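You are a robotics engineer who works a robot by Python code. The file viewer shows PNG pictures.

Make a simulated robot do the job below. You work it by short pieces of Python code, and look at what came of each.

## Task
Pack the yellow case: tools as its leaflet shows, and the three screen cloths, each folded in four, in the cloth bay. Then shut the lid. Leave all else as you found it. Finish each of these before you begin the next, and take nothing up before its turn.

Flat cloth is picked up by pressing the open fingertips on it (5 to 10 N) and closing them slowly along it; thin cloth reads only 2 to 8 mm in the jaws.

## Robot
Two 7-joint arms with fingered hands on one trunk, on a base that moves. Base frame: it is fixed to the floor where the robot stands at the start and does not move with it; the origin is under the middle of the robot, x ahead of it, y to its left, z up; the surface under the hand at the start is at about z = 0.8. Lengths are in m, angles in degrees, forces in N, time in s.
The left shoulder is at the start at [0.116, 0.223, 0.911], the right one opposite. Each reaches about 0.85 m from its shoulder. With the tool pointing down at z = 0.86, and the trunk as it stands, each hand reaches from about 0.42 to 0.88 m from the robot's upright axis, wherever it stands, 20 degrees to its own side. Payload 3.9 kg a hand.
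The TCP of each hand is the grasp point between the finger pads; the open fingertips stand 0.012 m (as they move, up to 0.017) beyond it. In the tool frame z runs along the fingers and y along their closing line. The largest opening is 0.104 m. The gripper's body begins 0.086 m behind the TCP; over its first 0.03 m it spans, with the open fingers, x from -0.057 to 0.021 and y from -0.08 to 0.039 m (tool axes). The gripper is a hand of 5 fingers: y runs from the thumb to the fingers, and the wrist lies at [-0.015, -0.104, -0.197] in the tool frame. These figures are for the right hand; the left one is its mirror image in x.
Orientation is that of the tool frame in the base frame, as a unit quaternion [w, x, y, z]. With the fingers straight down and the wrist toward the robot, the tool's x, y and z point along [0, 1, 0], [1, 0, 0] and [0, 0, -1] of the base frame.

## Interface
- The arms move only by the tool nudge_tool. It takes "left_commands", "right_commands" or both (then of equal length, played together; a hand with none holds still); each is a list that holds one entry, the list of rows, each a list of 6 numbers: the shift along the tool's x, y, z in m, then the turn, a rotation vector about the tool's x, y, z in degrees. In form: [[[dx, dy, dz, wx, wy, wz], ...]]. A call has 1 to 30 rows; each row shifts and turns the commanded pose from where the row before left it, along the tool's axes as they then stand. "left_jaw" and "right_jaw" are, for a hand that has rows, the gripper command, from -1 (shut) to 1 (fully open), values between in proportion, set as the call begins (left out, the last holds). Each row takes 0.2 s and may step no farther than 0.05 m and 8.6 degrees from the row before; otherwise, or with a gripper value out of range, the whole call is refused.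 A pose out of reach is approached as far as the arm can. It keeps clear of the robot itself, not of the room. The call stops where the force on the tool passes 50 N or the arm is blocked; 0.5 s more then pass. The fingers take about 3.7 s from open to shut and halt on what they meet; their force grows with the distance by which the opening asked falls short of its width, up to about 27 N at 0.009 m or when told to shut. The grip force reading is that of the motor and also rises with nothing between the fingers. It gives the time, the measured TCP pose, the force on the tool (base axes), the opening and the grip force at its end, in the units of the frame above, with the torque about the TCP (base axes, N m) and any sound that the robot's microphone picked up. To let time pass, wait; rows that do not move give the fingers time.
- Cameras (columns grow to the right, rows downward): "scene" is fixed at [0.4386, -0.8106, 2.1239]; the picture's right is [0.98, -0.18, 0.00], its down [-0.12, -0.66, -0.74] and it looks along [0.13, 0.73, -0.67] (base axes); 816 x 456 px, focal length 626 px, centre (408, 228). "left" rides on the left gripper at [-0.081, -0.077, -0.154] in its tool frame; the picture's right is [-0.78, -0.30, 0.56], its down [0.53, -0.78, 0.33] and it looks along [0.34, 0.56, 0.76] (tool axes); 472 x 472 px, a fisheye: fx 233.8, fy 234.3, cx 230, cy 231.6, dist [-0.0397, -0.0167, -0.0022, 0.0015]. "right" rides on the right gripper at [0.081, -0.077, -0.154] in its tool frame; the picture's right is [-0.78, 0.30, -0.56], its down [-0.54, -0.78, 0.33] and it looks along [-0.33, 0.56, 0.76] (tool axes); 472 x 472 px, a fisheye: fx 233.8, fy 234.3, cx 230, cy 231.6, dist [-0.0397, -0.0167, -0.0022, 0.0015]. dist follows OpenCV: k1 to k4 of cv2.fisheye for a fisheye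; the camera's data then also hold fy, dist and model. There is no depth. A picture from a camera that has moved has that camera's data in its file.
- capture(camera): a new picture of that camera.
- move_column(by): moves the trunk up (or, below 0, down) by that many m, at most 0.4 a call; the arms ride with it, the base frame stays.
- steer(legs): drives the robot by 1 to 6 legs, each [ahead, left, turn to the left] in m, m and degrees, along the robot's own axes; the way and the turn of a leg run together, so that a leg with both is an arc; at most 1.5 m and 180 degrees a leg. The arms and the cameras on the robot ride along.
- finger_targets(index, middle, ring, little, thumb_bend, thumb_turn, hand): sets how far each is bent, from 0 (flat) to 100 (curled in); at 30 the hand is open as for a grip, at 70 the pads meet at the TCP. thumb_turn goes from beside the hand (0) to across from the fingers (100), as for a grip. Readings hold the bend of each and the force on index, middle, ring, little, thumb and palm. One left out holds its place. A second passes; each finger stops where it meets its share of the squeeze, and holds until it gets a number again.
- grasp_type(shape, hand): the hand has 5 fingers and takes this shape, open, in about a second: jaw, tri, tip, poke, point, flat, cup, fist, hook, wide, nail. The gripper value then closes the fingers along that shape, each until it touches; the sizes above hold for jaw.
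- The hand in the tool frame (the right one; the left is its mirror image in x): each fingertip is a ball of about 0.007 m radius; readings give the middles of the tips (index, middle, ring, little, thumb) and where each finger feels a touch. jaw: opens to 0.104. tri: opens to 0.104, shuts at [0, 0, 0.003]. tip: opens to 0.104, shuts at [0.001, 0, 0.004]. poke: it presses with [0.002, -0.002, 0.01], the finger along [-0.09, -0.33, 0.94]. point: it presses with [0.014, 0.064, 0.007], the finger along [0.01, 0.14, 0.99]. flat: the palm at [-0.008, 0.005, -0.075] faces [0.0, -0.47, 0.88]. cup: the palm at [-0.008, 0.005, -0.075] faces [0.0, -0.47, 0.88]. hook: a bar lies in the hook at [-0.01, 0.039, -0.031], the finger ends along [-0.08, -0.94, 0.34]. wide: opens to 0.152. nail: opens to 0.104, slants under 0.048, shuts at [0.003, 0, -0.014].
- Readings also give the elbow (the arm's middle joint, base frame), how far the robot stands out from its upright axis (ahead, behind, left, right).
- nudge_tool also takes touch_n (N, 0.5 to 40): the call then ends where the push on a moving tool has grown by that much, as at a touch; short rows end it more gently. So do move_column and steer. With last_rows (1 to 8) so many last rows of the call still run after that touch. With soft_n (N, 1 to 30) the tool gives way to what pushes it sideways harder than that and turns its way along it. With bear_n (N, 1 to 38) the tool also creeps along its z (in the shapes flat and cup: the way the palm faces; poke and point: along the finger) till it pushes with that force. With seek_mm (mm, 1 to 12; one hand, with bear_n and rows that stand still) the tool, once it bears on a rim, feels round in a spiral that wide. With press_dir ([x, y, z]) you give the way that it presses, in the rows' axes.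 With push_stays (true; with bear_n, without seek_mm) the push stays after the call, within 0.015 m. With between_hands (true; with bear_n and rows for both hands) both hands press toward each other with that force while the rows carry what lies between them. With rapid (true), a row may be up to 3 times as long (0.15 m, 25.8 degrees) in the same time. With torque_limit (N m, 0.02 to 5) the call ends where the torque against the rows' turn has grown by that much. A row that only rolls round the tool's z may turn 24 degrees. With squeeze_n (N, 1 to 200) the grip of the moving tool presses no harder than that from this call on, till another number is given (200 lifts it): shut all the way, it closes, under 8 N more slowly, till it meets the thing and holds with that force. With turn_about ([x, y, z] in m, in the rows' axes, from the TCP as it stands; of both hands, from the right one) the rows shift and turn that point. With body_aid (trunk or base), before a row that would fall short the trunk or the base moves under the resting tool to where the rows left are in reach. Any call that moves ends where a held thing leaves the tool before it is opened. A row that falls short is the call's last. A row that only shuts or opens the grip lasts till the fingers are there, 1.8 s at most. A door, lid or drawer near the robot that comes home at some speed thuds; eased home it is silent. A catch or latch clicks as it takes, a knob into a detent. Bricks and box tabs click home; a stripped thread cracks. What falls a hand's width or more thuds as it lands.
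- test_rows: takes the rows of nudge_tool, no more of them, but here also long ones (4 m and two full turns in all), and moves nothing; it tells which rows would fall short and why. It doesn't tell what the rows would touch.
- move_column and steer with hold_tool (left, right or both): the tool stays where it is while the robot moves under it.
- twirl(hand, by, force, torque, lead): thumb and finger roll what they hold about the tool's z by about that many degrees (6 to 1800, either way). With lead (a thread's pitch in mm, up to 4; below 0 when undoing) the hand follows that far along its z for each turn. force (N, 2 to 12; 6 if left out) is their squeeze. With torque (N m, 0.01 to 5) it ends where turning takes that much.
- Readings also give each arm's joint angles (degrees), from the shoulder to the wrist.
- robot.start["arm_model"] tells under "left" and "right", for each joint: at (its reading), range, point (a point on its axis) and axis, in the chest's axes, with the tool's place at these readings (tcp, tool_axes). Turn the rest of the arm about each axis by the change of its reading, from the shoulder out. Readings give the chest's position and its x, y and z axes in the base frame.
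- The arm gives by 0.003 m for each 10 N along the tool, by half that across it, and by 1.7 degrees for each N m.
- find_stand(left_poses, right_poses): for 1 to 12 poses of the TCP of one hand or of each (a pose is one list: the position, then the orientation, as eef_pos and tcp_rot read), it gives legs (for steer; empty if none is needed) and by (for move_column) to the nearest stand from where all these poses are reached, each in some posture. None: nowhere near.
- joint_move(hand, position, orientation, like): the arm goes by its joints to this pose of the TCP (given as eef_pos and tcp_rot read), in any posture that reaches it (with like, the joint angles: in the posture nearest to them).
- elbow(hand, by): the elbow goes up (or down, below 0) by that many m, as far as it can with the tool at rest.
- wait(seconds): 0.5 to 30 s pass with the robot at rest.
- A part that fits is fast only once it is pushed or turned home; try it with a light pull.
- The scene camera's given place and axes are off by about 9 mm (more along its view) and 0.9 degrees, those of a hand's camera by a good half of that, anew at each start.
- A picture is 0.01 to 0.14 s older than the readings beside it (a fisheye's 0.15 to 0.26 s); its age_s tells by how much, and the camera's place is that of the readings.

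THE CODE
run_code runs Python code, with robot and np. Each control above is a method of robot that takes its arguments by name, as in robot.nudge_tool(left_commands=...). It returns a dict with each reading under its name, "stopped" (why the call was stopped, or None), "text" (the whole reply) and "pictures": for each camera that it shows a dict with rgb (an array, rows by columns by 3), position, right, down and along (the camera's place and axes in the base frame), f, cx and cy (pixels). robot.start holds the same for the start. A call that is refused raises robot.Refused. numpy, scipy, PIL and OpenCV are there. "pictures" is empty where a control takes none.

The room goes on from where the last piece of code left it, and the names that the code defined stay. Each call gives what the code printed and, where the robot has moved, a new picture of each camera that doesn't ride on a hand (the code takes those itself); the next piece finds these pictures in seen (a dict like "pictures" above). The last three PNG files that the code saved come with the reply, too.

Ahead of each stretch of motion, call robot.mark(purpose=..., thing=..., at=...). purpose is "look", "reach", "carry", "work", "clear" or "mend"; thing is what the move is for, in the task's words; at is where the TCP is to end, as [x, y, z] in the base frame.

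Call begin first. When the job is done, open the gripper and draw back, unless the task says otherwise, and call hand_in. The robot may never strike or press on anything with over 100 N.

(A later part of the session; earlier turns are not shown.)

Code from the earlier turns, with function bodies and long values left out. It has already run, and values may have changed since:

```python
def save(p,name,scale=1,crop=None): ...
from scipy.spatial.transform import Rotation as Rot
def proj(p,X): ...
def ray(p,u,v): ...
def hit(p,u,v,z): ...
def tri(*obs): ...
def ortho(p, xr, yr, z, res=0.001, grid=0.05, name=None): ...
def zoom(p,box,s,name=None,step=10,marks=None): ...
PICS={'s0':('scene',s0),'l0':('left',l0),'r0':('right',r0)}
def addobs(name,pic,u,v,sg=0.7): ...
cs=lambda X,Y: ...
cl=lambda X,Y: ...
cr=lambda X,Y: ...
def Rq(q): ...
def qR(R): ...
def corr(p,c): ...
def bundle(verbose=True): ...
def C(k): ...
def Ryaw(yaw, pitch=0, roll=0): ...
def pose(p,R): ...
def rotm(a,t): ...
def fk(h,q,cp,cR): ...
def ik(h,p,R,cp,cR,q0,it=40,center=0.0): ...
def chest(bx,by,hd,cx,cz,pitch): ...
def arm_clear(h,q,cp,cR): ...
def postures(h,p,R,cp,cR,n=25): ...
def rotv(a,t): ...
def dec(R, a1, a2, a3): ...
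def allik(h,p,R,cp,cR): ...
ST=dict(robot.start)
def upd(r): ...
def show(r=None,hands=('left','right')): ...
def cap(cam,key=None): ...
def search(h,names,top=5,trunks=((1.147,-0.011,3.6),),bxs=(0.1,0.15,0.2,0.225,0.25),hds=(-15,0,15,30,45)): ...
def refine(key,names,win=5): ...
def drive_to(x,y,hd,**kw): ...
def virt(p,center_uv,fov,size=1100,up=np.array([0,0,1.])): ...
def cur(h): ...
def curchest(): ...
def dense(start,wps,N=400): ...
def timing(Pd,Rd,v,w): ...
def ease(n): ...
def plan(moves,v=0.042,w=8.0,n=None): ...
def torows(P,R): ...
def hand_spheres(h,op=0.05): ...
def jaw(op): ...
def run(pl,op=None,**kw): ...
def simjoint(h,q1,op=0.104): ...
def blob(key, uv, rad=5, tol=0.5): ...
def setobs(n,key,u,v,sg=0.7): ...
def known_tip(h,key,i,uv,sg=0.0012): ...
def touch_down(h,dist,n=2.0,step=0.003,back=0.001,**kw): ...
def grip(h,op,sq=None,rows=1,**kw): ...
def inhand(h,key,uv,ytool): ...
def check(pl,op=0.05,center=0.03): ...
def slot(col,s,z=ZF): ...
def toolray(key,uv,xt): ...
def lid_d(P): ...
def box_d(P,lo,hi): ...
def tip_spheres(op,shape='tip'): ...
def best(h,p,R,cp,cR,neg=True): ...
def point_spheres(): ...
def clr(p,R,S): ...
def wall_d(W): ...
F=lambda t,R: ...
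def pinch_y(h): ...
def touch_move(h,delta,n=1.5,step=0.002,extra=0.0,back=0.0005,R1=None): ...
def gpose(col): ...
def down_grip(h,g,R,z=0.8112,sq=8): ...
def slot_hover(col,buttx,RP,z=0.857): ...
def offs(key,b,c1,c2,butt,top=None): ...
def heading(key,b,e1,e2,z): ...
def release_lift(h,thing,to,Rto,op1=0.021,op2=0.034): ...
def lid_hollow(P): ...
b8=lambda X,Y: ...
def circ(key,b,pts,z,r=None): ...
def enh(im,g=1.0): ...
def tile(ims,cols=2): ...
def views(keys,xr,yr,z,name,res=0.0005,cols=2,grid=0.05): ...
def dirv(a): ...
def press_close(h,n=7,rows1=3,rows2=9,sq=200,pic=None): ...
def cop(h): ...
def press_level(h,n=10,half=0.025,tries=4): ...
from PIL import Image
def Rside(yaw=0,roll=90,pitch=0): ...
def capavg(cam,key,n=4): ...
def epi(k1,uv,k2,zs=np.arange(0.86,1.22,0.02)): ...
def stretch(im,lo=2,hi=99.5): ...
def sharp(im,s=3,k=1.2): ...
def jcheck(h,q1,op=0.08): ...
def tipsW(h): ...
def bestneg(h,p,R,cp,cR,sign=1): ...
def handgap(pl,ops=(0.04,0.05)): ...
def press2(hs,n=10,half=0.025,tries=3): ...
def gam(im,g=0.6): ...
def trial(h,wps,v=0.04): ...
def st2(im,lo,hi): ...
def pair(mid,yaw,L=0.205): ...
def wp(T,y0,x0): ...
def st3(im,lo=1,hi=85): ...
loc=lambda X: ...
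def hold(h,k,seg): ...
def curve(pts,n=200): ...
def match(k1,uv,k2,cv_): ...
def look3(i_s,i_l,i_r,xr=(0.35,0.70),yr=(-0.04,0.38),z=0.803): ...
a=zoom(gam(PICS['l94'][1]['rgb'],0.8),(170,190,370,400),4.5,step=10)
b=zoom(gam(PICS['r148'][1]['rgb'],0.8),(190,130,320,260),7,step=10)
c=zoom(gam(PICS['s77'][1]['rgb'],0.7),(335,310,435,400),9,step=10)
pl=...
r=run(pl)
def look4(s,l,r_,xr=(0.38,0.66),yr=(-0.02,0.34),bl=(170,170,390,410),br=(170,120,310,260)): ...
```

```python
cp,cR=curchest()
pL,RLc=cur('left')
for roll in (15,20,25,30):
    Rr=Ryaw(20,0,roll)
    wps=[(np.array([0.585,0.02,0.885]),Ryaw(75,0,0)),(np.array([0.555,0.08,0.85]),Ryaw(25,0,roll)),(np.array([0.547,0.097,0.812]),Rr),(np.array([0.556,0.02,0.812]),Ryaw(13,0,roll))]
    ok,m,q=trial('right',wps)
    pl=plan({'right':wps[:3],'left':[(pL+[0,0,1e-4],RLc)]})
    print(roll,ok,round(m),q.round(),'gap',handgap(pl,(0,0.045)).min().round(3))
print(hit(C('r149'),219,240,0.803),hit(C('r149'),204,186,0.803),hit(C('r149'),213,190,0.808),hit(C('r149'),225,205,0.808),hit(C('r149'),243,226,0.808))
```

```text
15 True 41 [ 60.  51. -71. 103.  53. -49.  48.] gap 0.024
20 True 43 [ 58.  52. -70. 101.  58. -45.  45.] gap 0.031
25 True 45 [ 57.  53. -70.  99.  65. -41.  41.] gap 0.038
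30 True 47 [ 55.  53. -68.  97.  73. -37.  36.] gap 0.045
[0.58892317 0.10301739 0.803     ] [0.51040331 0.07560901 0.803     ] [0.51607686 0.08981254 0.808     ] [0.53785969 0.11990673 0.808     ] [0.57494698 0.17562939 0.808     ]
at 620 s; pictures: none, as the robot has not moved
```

```python
robot.mark(purpose="mend",thing="purple screen cloth",at=[0.5465,0.101,0.83])
r=upd(robot.grasp_type(shape='tip',hand='right'))
Rr=Ryaw(22,0,20)
wps=[(np.array([0.588,0.01,0.888]),Ryaw(80,0,-3)),(np.array([0.558,0.07,0.862]),Ryaw(30,0,18)),(np.array([0.5465,0.099,0.83]),Rr)]
pl=plan({'right':wps},v=0.035,w=8)
ok=check(pl,0.042)
if ok:
    r=run(pl,op=0.042); show(r,('left','right')); print(tipsW('right'))
    look4('s79','l96','r150',br=(130,130,400,400))
```

```text
right rows 18 ok True jmargin 26 arm-lid 0.410 hand-lid 0.343 (row 18) zmin 0.814 wall 0.287 elbz 1.02 q [62.0, 43.0, -72.0, 100.0, 60.0, -49.0, 43.0] elb [ 0.29 -0.26  1.02]
test: every row is in reach
t 624.8 stopped None base [0.035, 0.1757, 1.2] chest [0.0241, 0.1721, 1.1487]
left [0.5098, 0.1682, 0.862] yaw -90.0 z [ 0.  0. -1.] F [0.2, 0.0, -0.1] open 0.0 gf 26.1 ff [0.1, 0.1, 0.1, 0.0, 0.0, 0.0] 
   q [92.3, 24.1, -104.0, 85.9, 114.5, -44.8, -42.1] elb [0.362, 0.519, 1.136]
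right [0.5458, 0.0999, 0.8299] yaw 22.1 z [-0.13  0.32 -0.94] F [-0.1, -0.5, 0.4] open 0.0429 gf 0.1 ff [0.0, 0.0, 0.1, 0.0, 0.1, 0.1] 
   q [67.8, 43.7, -79.9, 100.5, 60.4, -45.0, 46.2] elb [0.298, -0.257, 1.042]
[[0.57098862 0.11204395 0.82623421]
 [0.55053527 0.07713547 0.8712563 ]
 [0.55531223 0.05737638 0.8729589 ]
 [0.55877136 0.04458747 0.87486107]
 [0.51937476 0.08950414 0.82698059]]
at 625 s; pictures: scene, b.png, a.png
```

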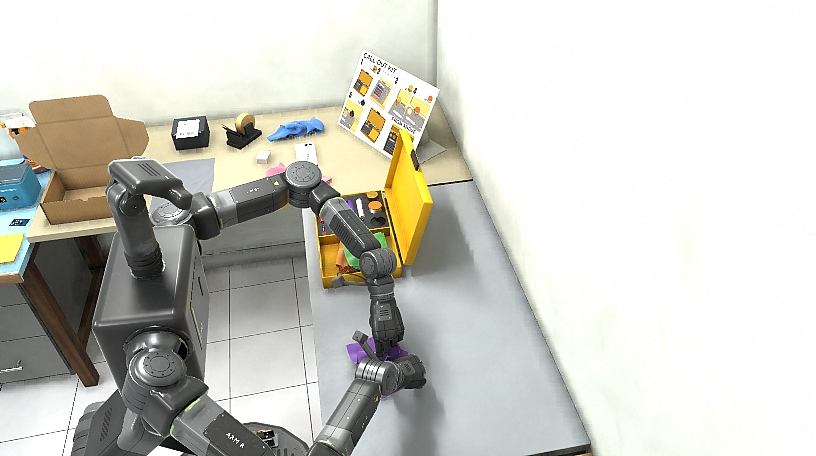

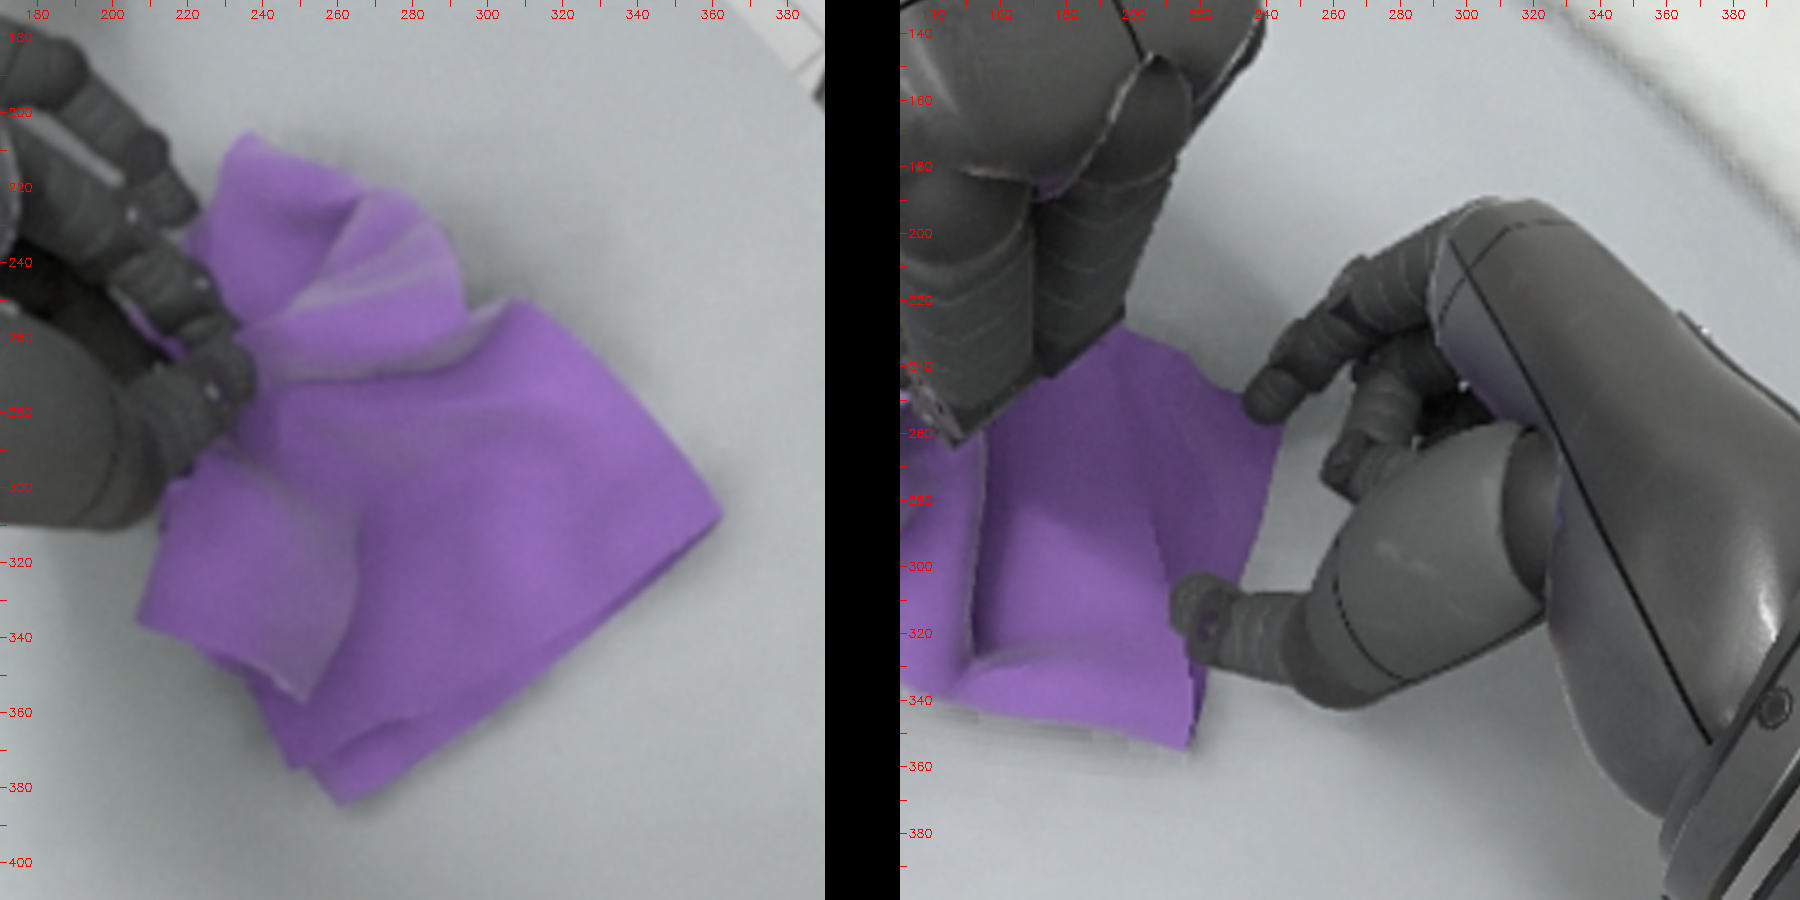

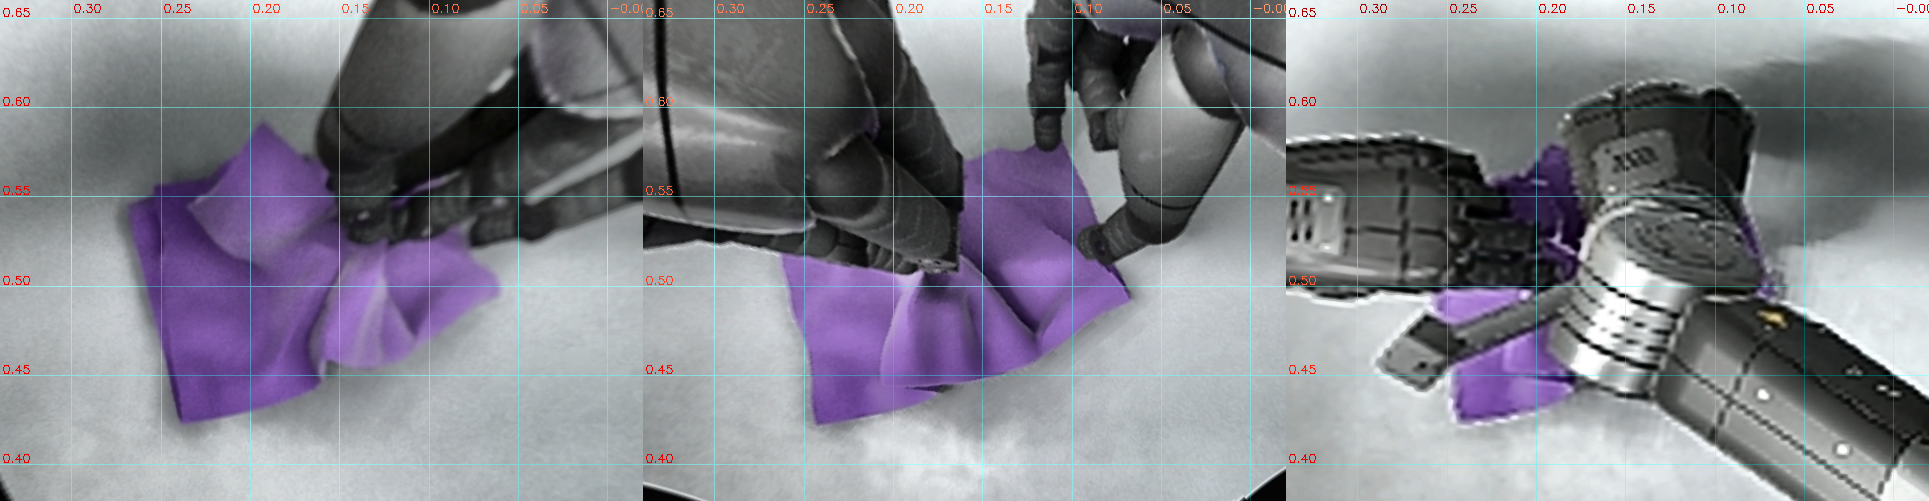

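```python
robot.mark(purpose="mend",thing="purple screen cloth",at=[0.546,0.101,0.812])
r=touch_move('right',[0,0.0015,-0.022],n=2.0,step=0.003,back=0); show(r,('right',))
dn=cur('right')[1].T@np.array([0,0,-1.])
r=upd(robot.nudge_tool(right_commands=[[[0]*6]*3],bear_n=5,press_dir=[float(x) for x in dn])); show(r,('right',)); print(cop('right'), tipsW('right')[[0,4]], ST['right_torque'])
```

```text
t 626.9 stopped stopped in row 8 (right hand): the force on the tool changed by as much as was asked; the commanded pose now lies on the row's line, as far along as the tool got base [0.035, 0.1757, 1.2] chest [0.0241, 0.1721, 1.1487]
right [0.5467, 0.1007, 0.8134] yaw 22.1 z [-0.13  0.32 -0.94] F [-0.4, -0.7, 1.8] open 0.0434 gf 0.1 ff [0.1, 0.1, 0.1, 0.0, 0.0, 0.0] 
   q [66.1, 42.9, -80.2, 98.8, 59.3, -43.5, 45.6] elb [0.297, -0.253, 1.034]
t 627.7 stopped None base [0.035, 0.1757, 1.2] chest [0.0236, 0.1721, 1.1488]
right [0.5465, 0.1003, 0.8131] yaw 22.1 z [-0.13  0.32 -0.94] F [-0.2, -0.5, 4.7] open 0.0434 gf 0.1 ff [0.0, 0.0, 0.0, 0.0, 0.0, 0.1] 
   q [66.0, 42.9, -80.2, 98.7, 59.3, -43.4, 45.5] elb [0.297, -0.253, 1.033]
(np.float64(-0.02593867443543376), np.float64(-0.0012426165032104392), np.float64(4.548620603821343)) [[0.57168862 0.11244395 0.80943421]
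 [0.51856096 0.09044199 0.81046186]] [-0.04, 0.12, 0.01]
at 628 s; pictures: scene
```

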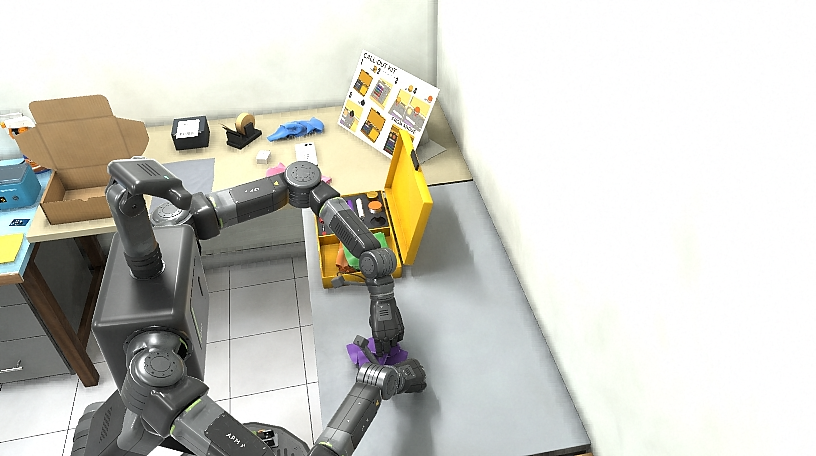

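```python
r=upd(robot.nudge_tool(right_commands=[[[0,0,0,1.5,0,0],[0]*6,[0]*6]],bear_n=6,press_dir=[float(x) for x in dn])); show(r,('right',)); print(cop('right'), tipsW('right')[[0,4]], ST['right_torque'])
```

```text
t 628.9 stopped None base [0.035, 0.1757, 1.2] chest [0.0237, 0.1721, 1.1487]
right [0.5471, 0.1012, 0.8128] yaw 22.6 z [-0.15  0.31 -0.94] F [-0.4, -0.6, 5.0] open 0.0434 gf 0.0 ff [0.1, 0.1, 0.0, 0.0, 0.0, 0.0] 
   q [66.8, 42.2, -80.5, 97.5, 61.8, -44.4, 43.8] elb [0.301, -0.25, 1.035]
(np.float64(0.013165056796889648), np.float64(-0.002204241633434406), np.float64(4.820286897953387)) [[0.57167418 0.11268033 0.80812223]
 [0.51971754 0.09060222 0.81087438]] [0.02, -0.04, -0.04]
at 629 s; pictures: scene
```

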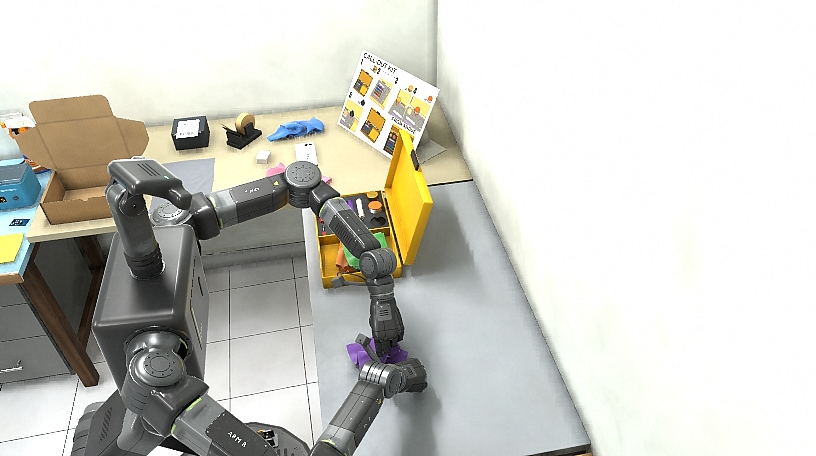

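```python
pR,RRc=cur('right'); pL,RLc=cur('left')
Rz=lambda a: Rot.from_euler('z',a,degrees=True).as_matrix()
robot.mark(purpose="mend",thing="purple screen cloth",at=[0.555,0.033,0.812])
pl=plan({'right':[(pR+[0.008,-0.068,-0.0003],Rz(-7)@RRc)],'left':[(np.array([0.511,0.146,0.833]),RLc)]},v=0.011,w=5)
ok=check(pl,0.04); print(handgap(pl,(0,0.043)).min())
if ok:
    r=run(pl); show(r,('left','right')); print(cop('right'))
    look4('s80','l97','r151',br=(40,130,310,400),yr=(-0.04,0.32))
```

```text
right rows 8 ok True jmargin 45 arm-lid 0.405 hand-lid 0.342 (row 0) zmin 0.796 wall 0.328 elbz 1.03 q [63.0, 50.0, -76.0, 99.0, 62.0, -44.0, 43.0] elb [ 0.27 -0.29  1.04]
left rows 8 ok True jmargin 44 arm-lid 0.179 hand-lid 0.190 (row 0) zmin 0.821 wall 0.376 elbz 1.09 q [83.0, 22.0, -95.0, 82.0, 105.0, -49.0, -40.0] elb [0.36 0.5  1.09]
test: every row is in reach
0.0265942781799419
t 631.0 stopped None base [0.035, 0.1757, 1.2] chest [0.0237, 0.1719, 1.1487]
left [0.5115, 0.1455, 0.8329] yaw -90.0 z [ 0.  0. -1.] F [0.0, 0.0, -0.3] open 0.0 gf 27.0 ff [0.0, 0.0, 0.0, 0.0, 0.0, 0.0] 
   q [88.8, 19.9, -104.2, 81.8, 112.5, -42.8, -42.1] elb [0.369, 0.496, 1.117]
right [0.5551, 0.0327, 0.8123] yaw 15.5 z [-0.11  0.32 -0.94] F [-0.1, 0.4, 3.9] open 0.0309 gf 1.1 ff [0.0, 0.0, 0.0, 0.0, 0.0, 0.1] 
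   q [64.8, 50.5, -78.2, 99.1, 62.2, -42.9, 44.7] elb [0.269, -0.286, 1.043]
(np.float64(0.003947468554638714), np.float64(0.0020169892372975235), np.float64(3.5256671293229127))
at 632 s; pictures: scene, b.png, a.png
```

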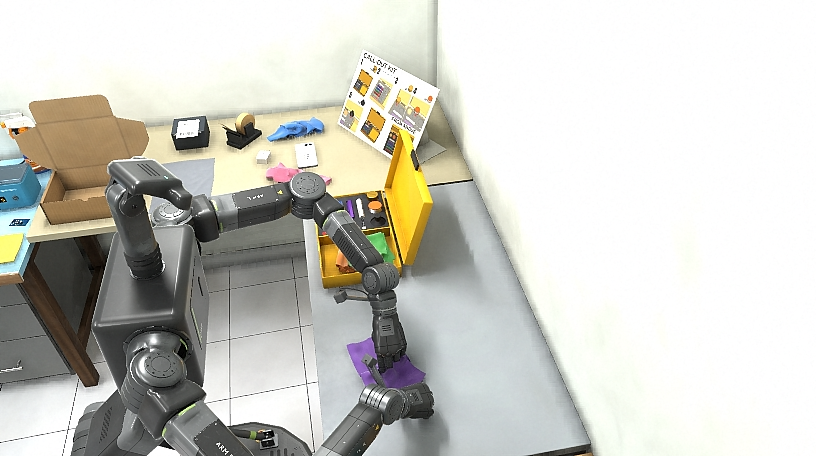

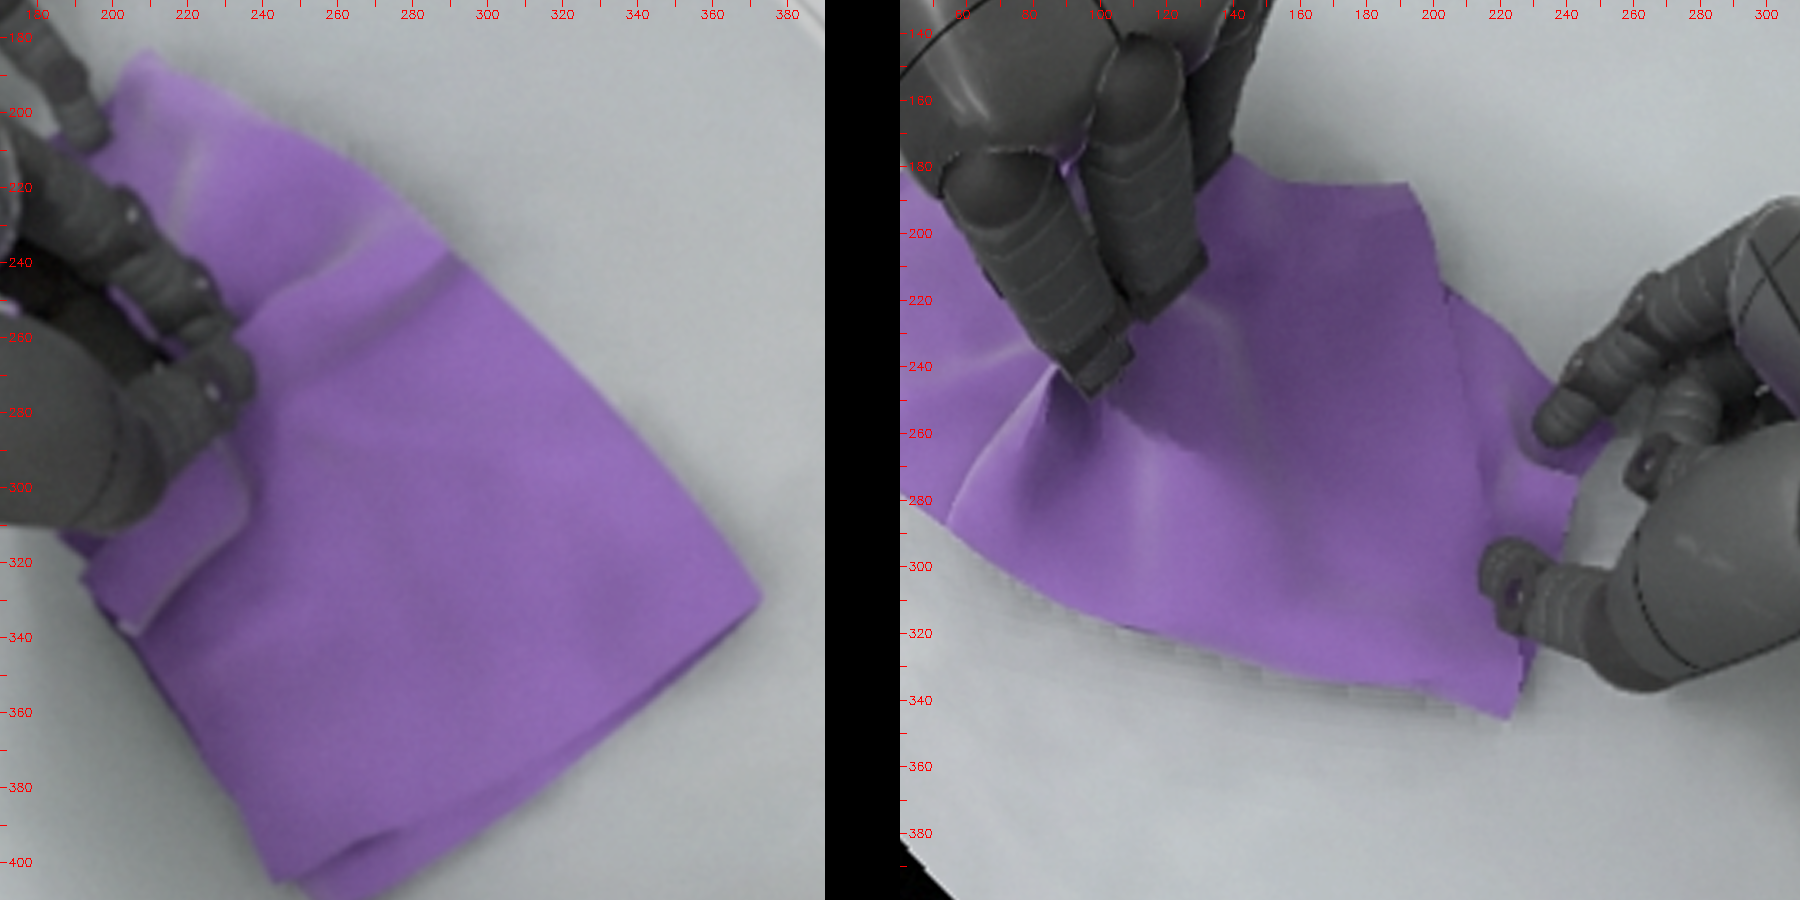

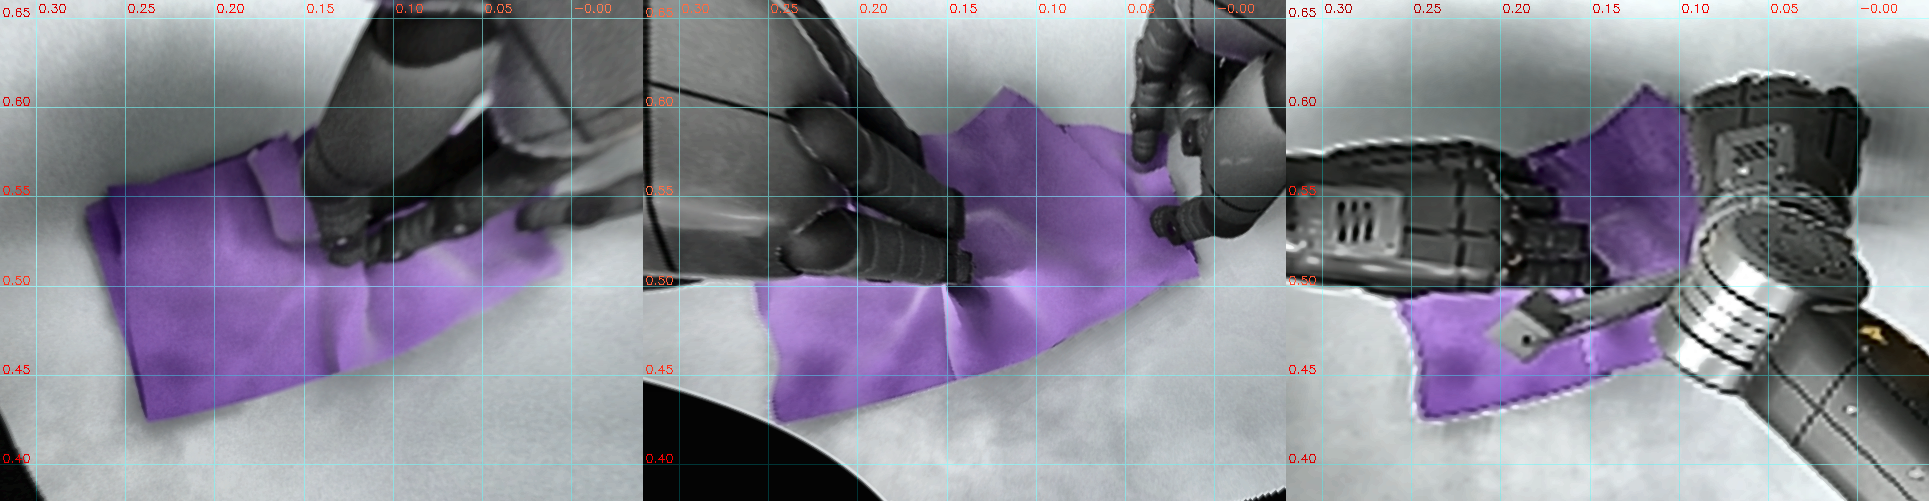

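```python
cp,cR=curchest()
robot.mark(purpose="mend",thing="purple screen cloth",at=[0.585,0.115,0.83])
r=upd(robot.nudge_tool(left_commands=[[[0]*6]*4],left_jaw=jaw(0.03))); show(r,('left',))
pR,RRc=cur('right'); pL,RLc=cur('left')
def tcp_for_index(c,R,op,h='right',up=0.0):
    # TCP that puts the index tip's middle over c (x,y) at the height of a touch on one ply
    off=np.array([0.001,op/2+0.007,0.0035]); return np.array([c[0],c[1],0.8083+up])-R@off
Rf=Ryaw(0,10,15)
pf=tcp_for_index((0.598,0.114),Rf,0.026,up=0.022)
wR=[(pR+[0.002,-0.007,0.0],RRc),(pR+[0.004,-0.008,0.022],RRc),(np.array([0.572,0.075,0.85]),Ryaw(6,8,17)),(pf,Rf)]
wL=[(pL+[0,0.003,0.03],RLc),(np.array([0.495,0.20,0.90]),Ryaw(-80,0,0))]
pl=plan({'right':wR,'left':wL},v=0.025,w=6)
ok=check(pl,0.03); print(handgap(pl,(0.03,0.03)).round(3), pf)
Re=Ryaw(-30,0,10); print(trial('right',[(pf,Rf),(tcp_for_index((0.64,0.056),Re,0.026),Re),(np.array([0.52,0.04,0.90]),Re)]))
```

```text
t 633.5 stopped None base [0.035, 0.1757, 1.2] chest [0.0236, 0.1718, 1.1487]
left [0.5113, 0.1455, 0.8329] yaw -90.0 z [ 0.  0. -1.] F [0.1, 0.1, -0.4] open 0.0286 gf 0.1 ff [0.0, 0.1, 0.1, 0.1, 0.0, 0.0] 
   q [88.8, 20.0, -104.2, 81.8, 112.5, -42.8, -42.1] elb [0.369, 0.496, 1.117]
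right rows 7 ok True jmargin 44 arm-lid 0.371 hand-lid 0.319 (row 7) zmin 0.797 wall 0.315 elbz 1.04 q [71.0, 33.0, -78.0, 93.0, 54.0, -65.0, 66.0] elb [ 0.33 -0.21  1.04]
left rows 7 ok True jmargin 44 arm-lid 0.185 hand-lid 0.194 (row 7) zmin 0.821 wall 0.376 elbz 1.11 q [92.0, 34.0, -97.0, 98.0, 102.0, -47.0, -23.0] elb [0.34 0.57 1.14]
test: every row is in reach
[0.062 0.071 0.072 0.059 0.04  0.026 0.015 0.009] [0.57891161 0.1112431  0.83672519]
(True, np.float64(15.102256782643252), array([ 71.50584863,  39.30226878, -74.82017429, 119.08675034,
        36.94185031, -99.89774322, 104.37307267]))
at 634 s; pictures: scene
```

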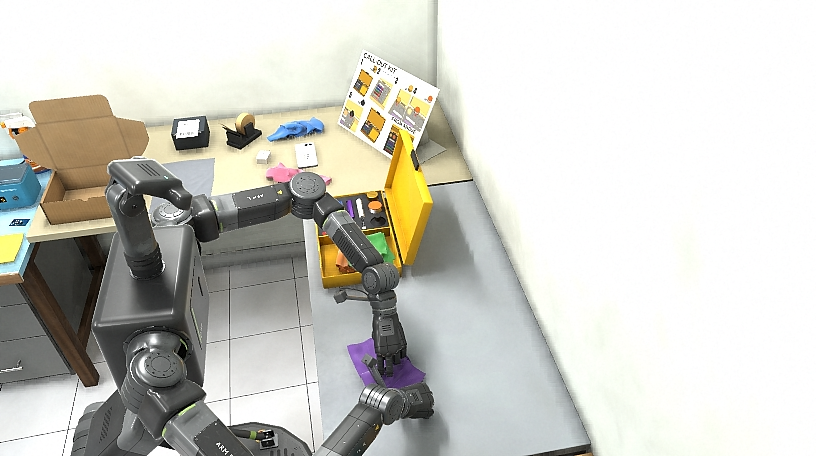

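```python
Rf=Ryaw(8,10,20)
pf=tcp_for_index((0.598,0.114),Rf,0.026,up=0.02)
pl=plan({'right':[(pR+[0.002,-0.006,0.0],RRc),(pR+[0.004,-0.005,0.026],RRc)],'left':[(pL+[0,0.002,0.025],RLc),(pL+[-0.003,0.02,0.05],RLc)]},v=0.025,w=6)
print(handgap(pl,(0.03,0.04)).round(3))
r=run(pl)
pl=plan({'right':[(np.array([0.572,0.075,0.85]),Ryaw(10,8,20)),(pf,Rf)],'left':[(np.array([0.49,0.245,0.90]),Ryaw(-78,0,0))]},v=0.028,w=6)
ok=check(pl,0.03); g=handgap(pl,(0.03,0.03)); print(g.round(3), pf)
if ok and g.min()>0.02:
    r=run(pl,op={'right':0.026}); show(r,('left','right')); print(tipsW('right')[[0,4]])
    look4('s81','l98','r152',bl=(140,140,400,400),br=(40,130,310,400),yr=(-0.04,0.32))
```

```text
[0.062 0.072 0.073 0.08  0.085]
right rows 5 ok True jmargin 44 arm-lid 0.385 hand-lid 0.337 (row 5) zmin 0.815 wall 0.307 elbz 1.04 q [70.0, 36.0, -77.0, 90.0, 64.0, -57.0, 53.0] elb [ 0.33 -0.22  1.04]
left rows 5 ok True jmargin 42 arm-lid 0.176 hand-lid 0.175 (row 5) zmin 0.871 wall 0.380 elbz 1.14 q [94.0, 41.0, -100.0, 102.0, 104.0, -46.0, -26.0] elb [0.31 0.6  1.15]
test: every row is in reach
[0.084 0.083 0.081 0.077 0.074 0.073] [0.57955754 0.10806919 0.83446046]
t 636.8 stopped None base [0.035, 0.1757, 1.2] chest [0.0242, 0.1728, 1.1486]
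left [0.49, 0.2453, 0.8997] yaw -78.1 z [-0.01  0.   -1.  ] F [0.2, -0.1, -0.6] open 0.0286 gf 0.0 ff [0.1, 0.0, 0.0, 0.1, 0.0, 0.0] 
   q [100.2, 39.2, -107.8, 101.5, 109.0, -41.5, -27.0] elb [0.318, 0.594, 1.172]
right [0.5797, 0.1087, 0.8346] yaw 11.5 z [-0.22  0.31 -0.92] F [-0.2, -0.4, 0.4] open 0.025 gf 0.1 ff [0.1, 0.0, 0.0, 0.0, 0.0, 0.0] 
   q [71.7, 35.8, -79.0, 89.9, 64.5, -55.4, 53.4] elb [0.329, -0.22, 1.047]
[[0.59963451 0.11381991 0.82714199]
 [0.55902741 0.10512096 0.8352889 ]]
at 637 s; pictures: scene, b.png, a.png
```

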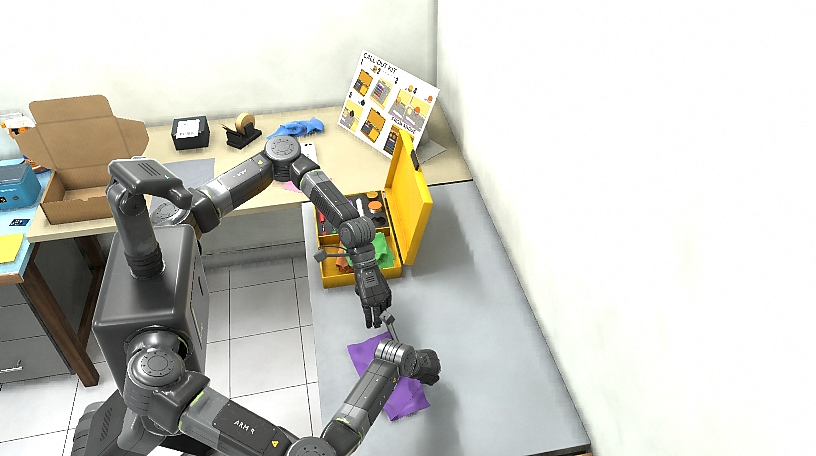

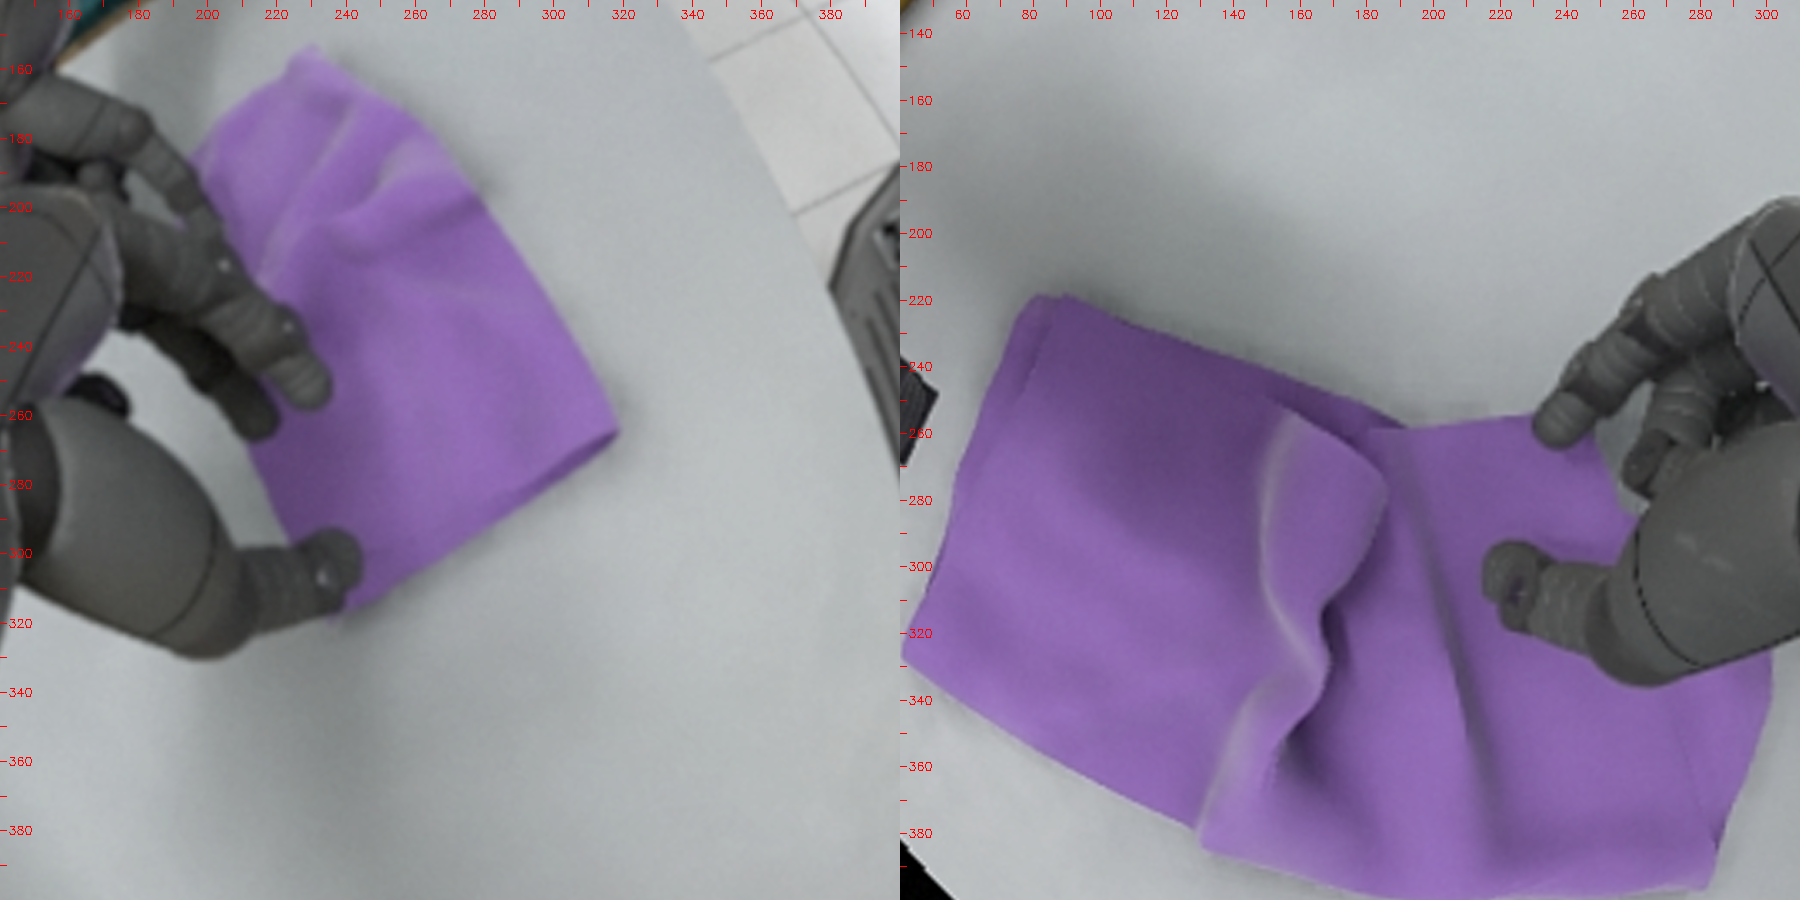

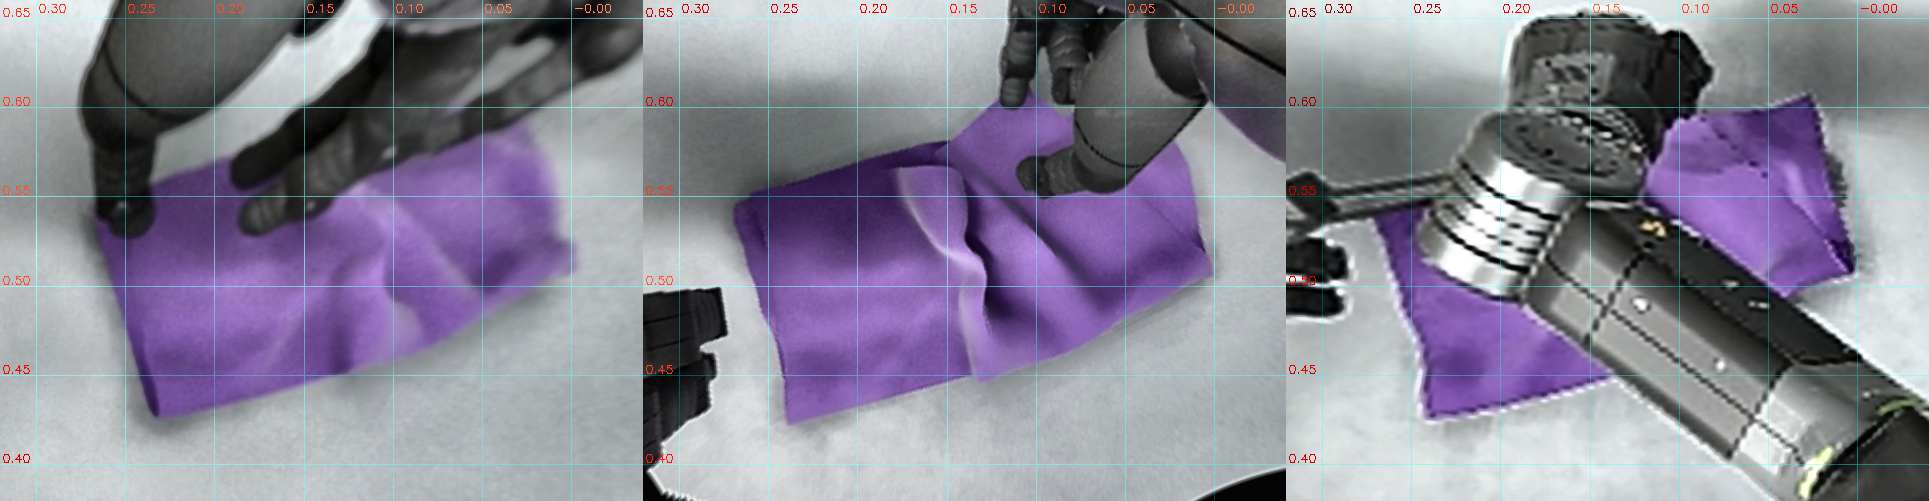

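```python
robot.mark(purpose="mend",thing="purple screen cloth",at=[0.62,0.056,0.814])
r=touch_move('right',[-0.0005,-0.0045,-0.016],n=1.5,step=0.003,extra=0.008,back=0); show(r,('right',)); print(tipsW('right')[[0,4]])
p,R=cur('right'); tip=tipsW('right')[0]; off=R.T@(tip-p)
Bc=np.array([0.507,0.0,tip[2]-0.0008]); wps=[]
for a in (-9,-18,-28):
    Ra=Rz(a*1.1)@R; t=Bc+Rz(a)@(tip*[1,1,0]-Bc*[1,1,0]); wps.append((t-Ra@off,Ra))
pl=plan({'right':wps},v=0.012,w=5); ok=check(pl,0.026); print(wps[-1][0])
if ok and tip[2]<0.812:
    dn=R.T@np.array([0,0,-1.])
    r=run(pl,bear_n=3.5,press_dir=[float(x) for x in dn]); show(r,('right',)); print(tipsW('right')[[0,4]])
    look4('s82','l99','r153',bl=(140,140,400,400),br=(40,130,310,400),yr=(-0.04,0.32),xr=(0.40,0.68))
```

```text
t 639.1 stopped stopped in row 9 (right hand): the force on the tool changed by as much as was asked; the commanded pose now lies on the row's line, as far along as the tool got base [0.035, 0.1757, 1.2] chest [0.0241, 0.1729, 1.1486]
right [0.5798, 0.1049, 0.8162] yaw 11.5 z [-0.22  0.31 -0.93] F [0.1, -0.1, 1.9] open 0.025 gf 0.1 ff [0.0, 0.0, 0.0, 0.0, 0.0, 0.0] 
   q [69.7, 35.8, -79.2, 88.8, 63.5, -53.5, 52.5] elb [0.325, -0.22, 1.039]
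[[0.59842158 0.10972995 0.80912339]
 [0.55912819 0.10130454 0.81682351]]
right rows 8 ok True jmargin 51 arm-lid 0.387 hand-lid 0.342 (row 0) zmin 0.797 wall 0.280 elbz 1.02 q [66.0, 36.0, -74.0, 89.0, 45.0, -64.0, 85.0] elb [ 0.32 -0.22  1.02]
test: every row is in reach
[0.62076722 0.05935228 0.8154    ]
t 641.3 stopped None base [0.035, 0.1757, 1.2] chest [0.0237, 0.173, 1.1487]
right [0.6208, 0.0582, 0.8158] yaw -19.5 z [-0.02  0.38 -0.92] F [-0.6, 0.5, 4.3] open 0.0265 gf 0.0 ff [0.1, 0.0, 0.1, 0.0, 0.0, 0.0] 
   q [67.2, 36.1, -75.7, 89.0, 45.2, -63.2, 86.0] elb [0.32, -0.222, 1.029]
[[0.63927203 0.05275008 0.808782  ]
 [0.60123713 0.0657902  0.81636825]]
at 641 s; pictures: scene, b.png, a.png
```

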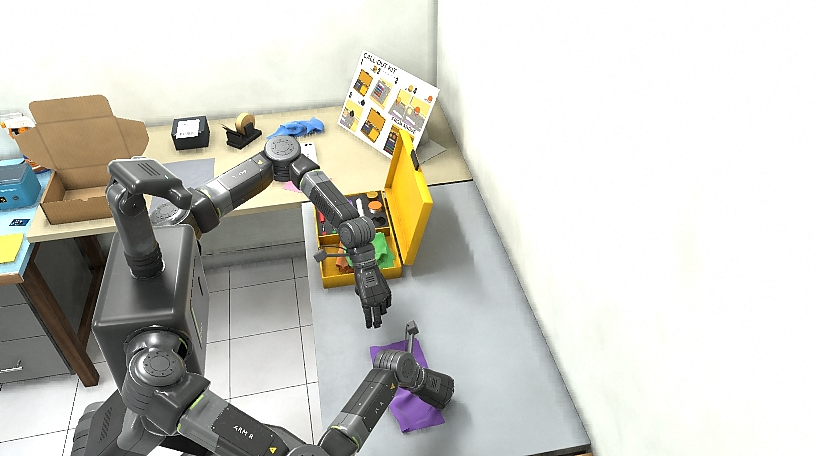

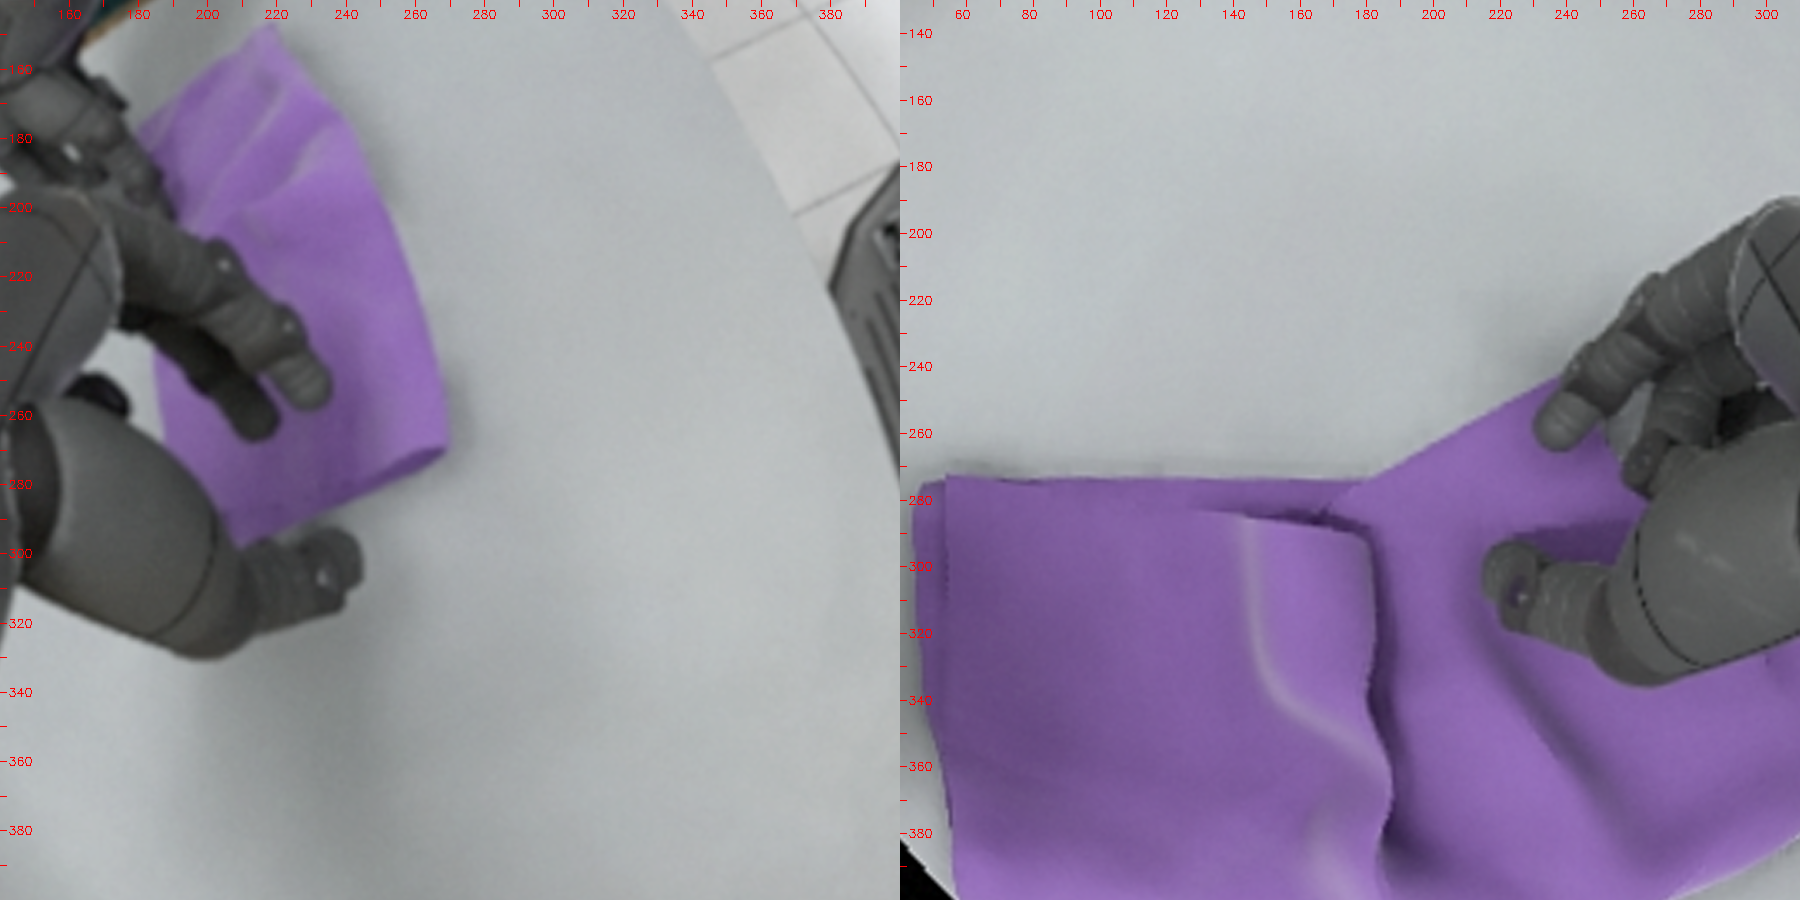

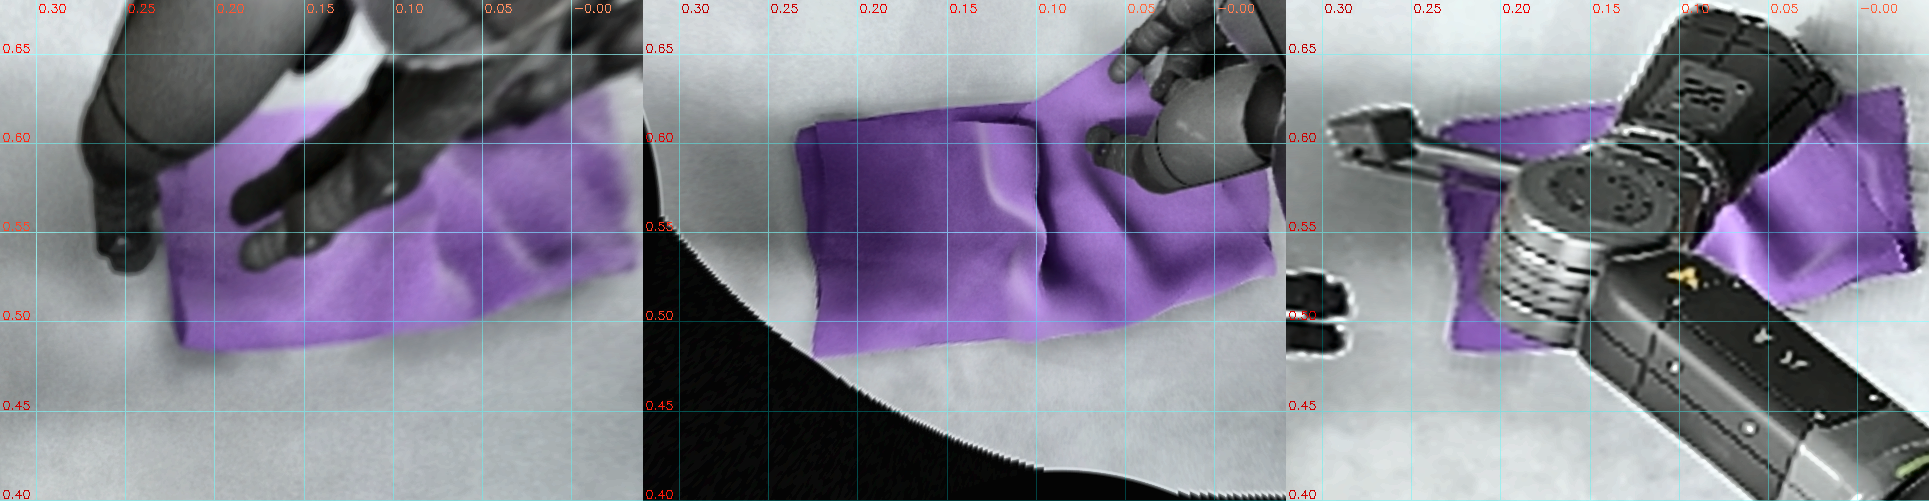

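```python
pR,RRc=cur('right'); pL,RLc=cur('left'); cp,cR=curchest()
print(C('r153')['position'])
for xx in (0.53,0.55,0.57):
  for yaw in (-85,-100,-120):
    wL=[(np.array([xx-0.02,0.22,0.86]),Ryaw(yaw,0,0)),(np.array([xx,0.198,0.813]),Ryaw(yaw,0,0))]
    pl=plan({'left':wL,'right':[(pR+[0,0,1e-4],RRc)]})
    print(xx,yaw,handgap(pl,(0.03,0.026)).min().round(3),trial('left',wL)[:2])
```

```text
[0.58589289 0.09762588 0.99597095]
0.53 -85 0.084 (True, np.float64(47.32945212048804))
0.53 -100 0.076 (True, np.float64(46.413674807904144))
0.53 -120 0.071 (True, np.float64(39.28255821729069))
0.55 -85 0.081 (True, np.float64(47.85846495627858))
0.55 -100 0.073 (True, np.float64(43.63889239792083))
0.55 -120 0.065 (True, np.float64(35.63774538444662))
0.57 -85 0.079 (True, np.float64(45.268344003596226))
0.57 -100 0.072 (True, np.float64(40.42858603771706))
0.57 -120 0.064 (True, np.float64(31.029623612539368))
at 641 s; pictures: none, as the robot has not moved
```

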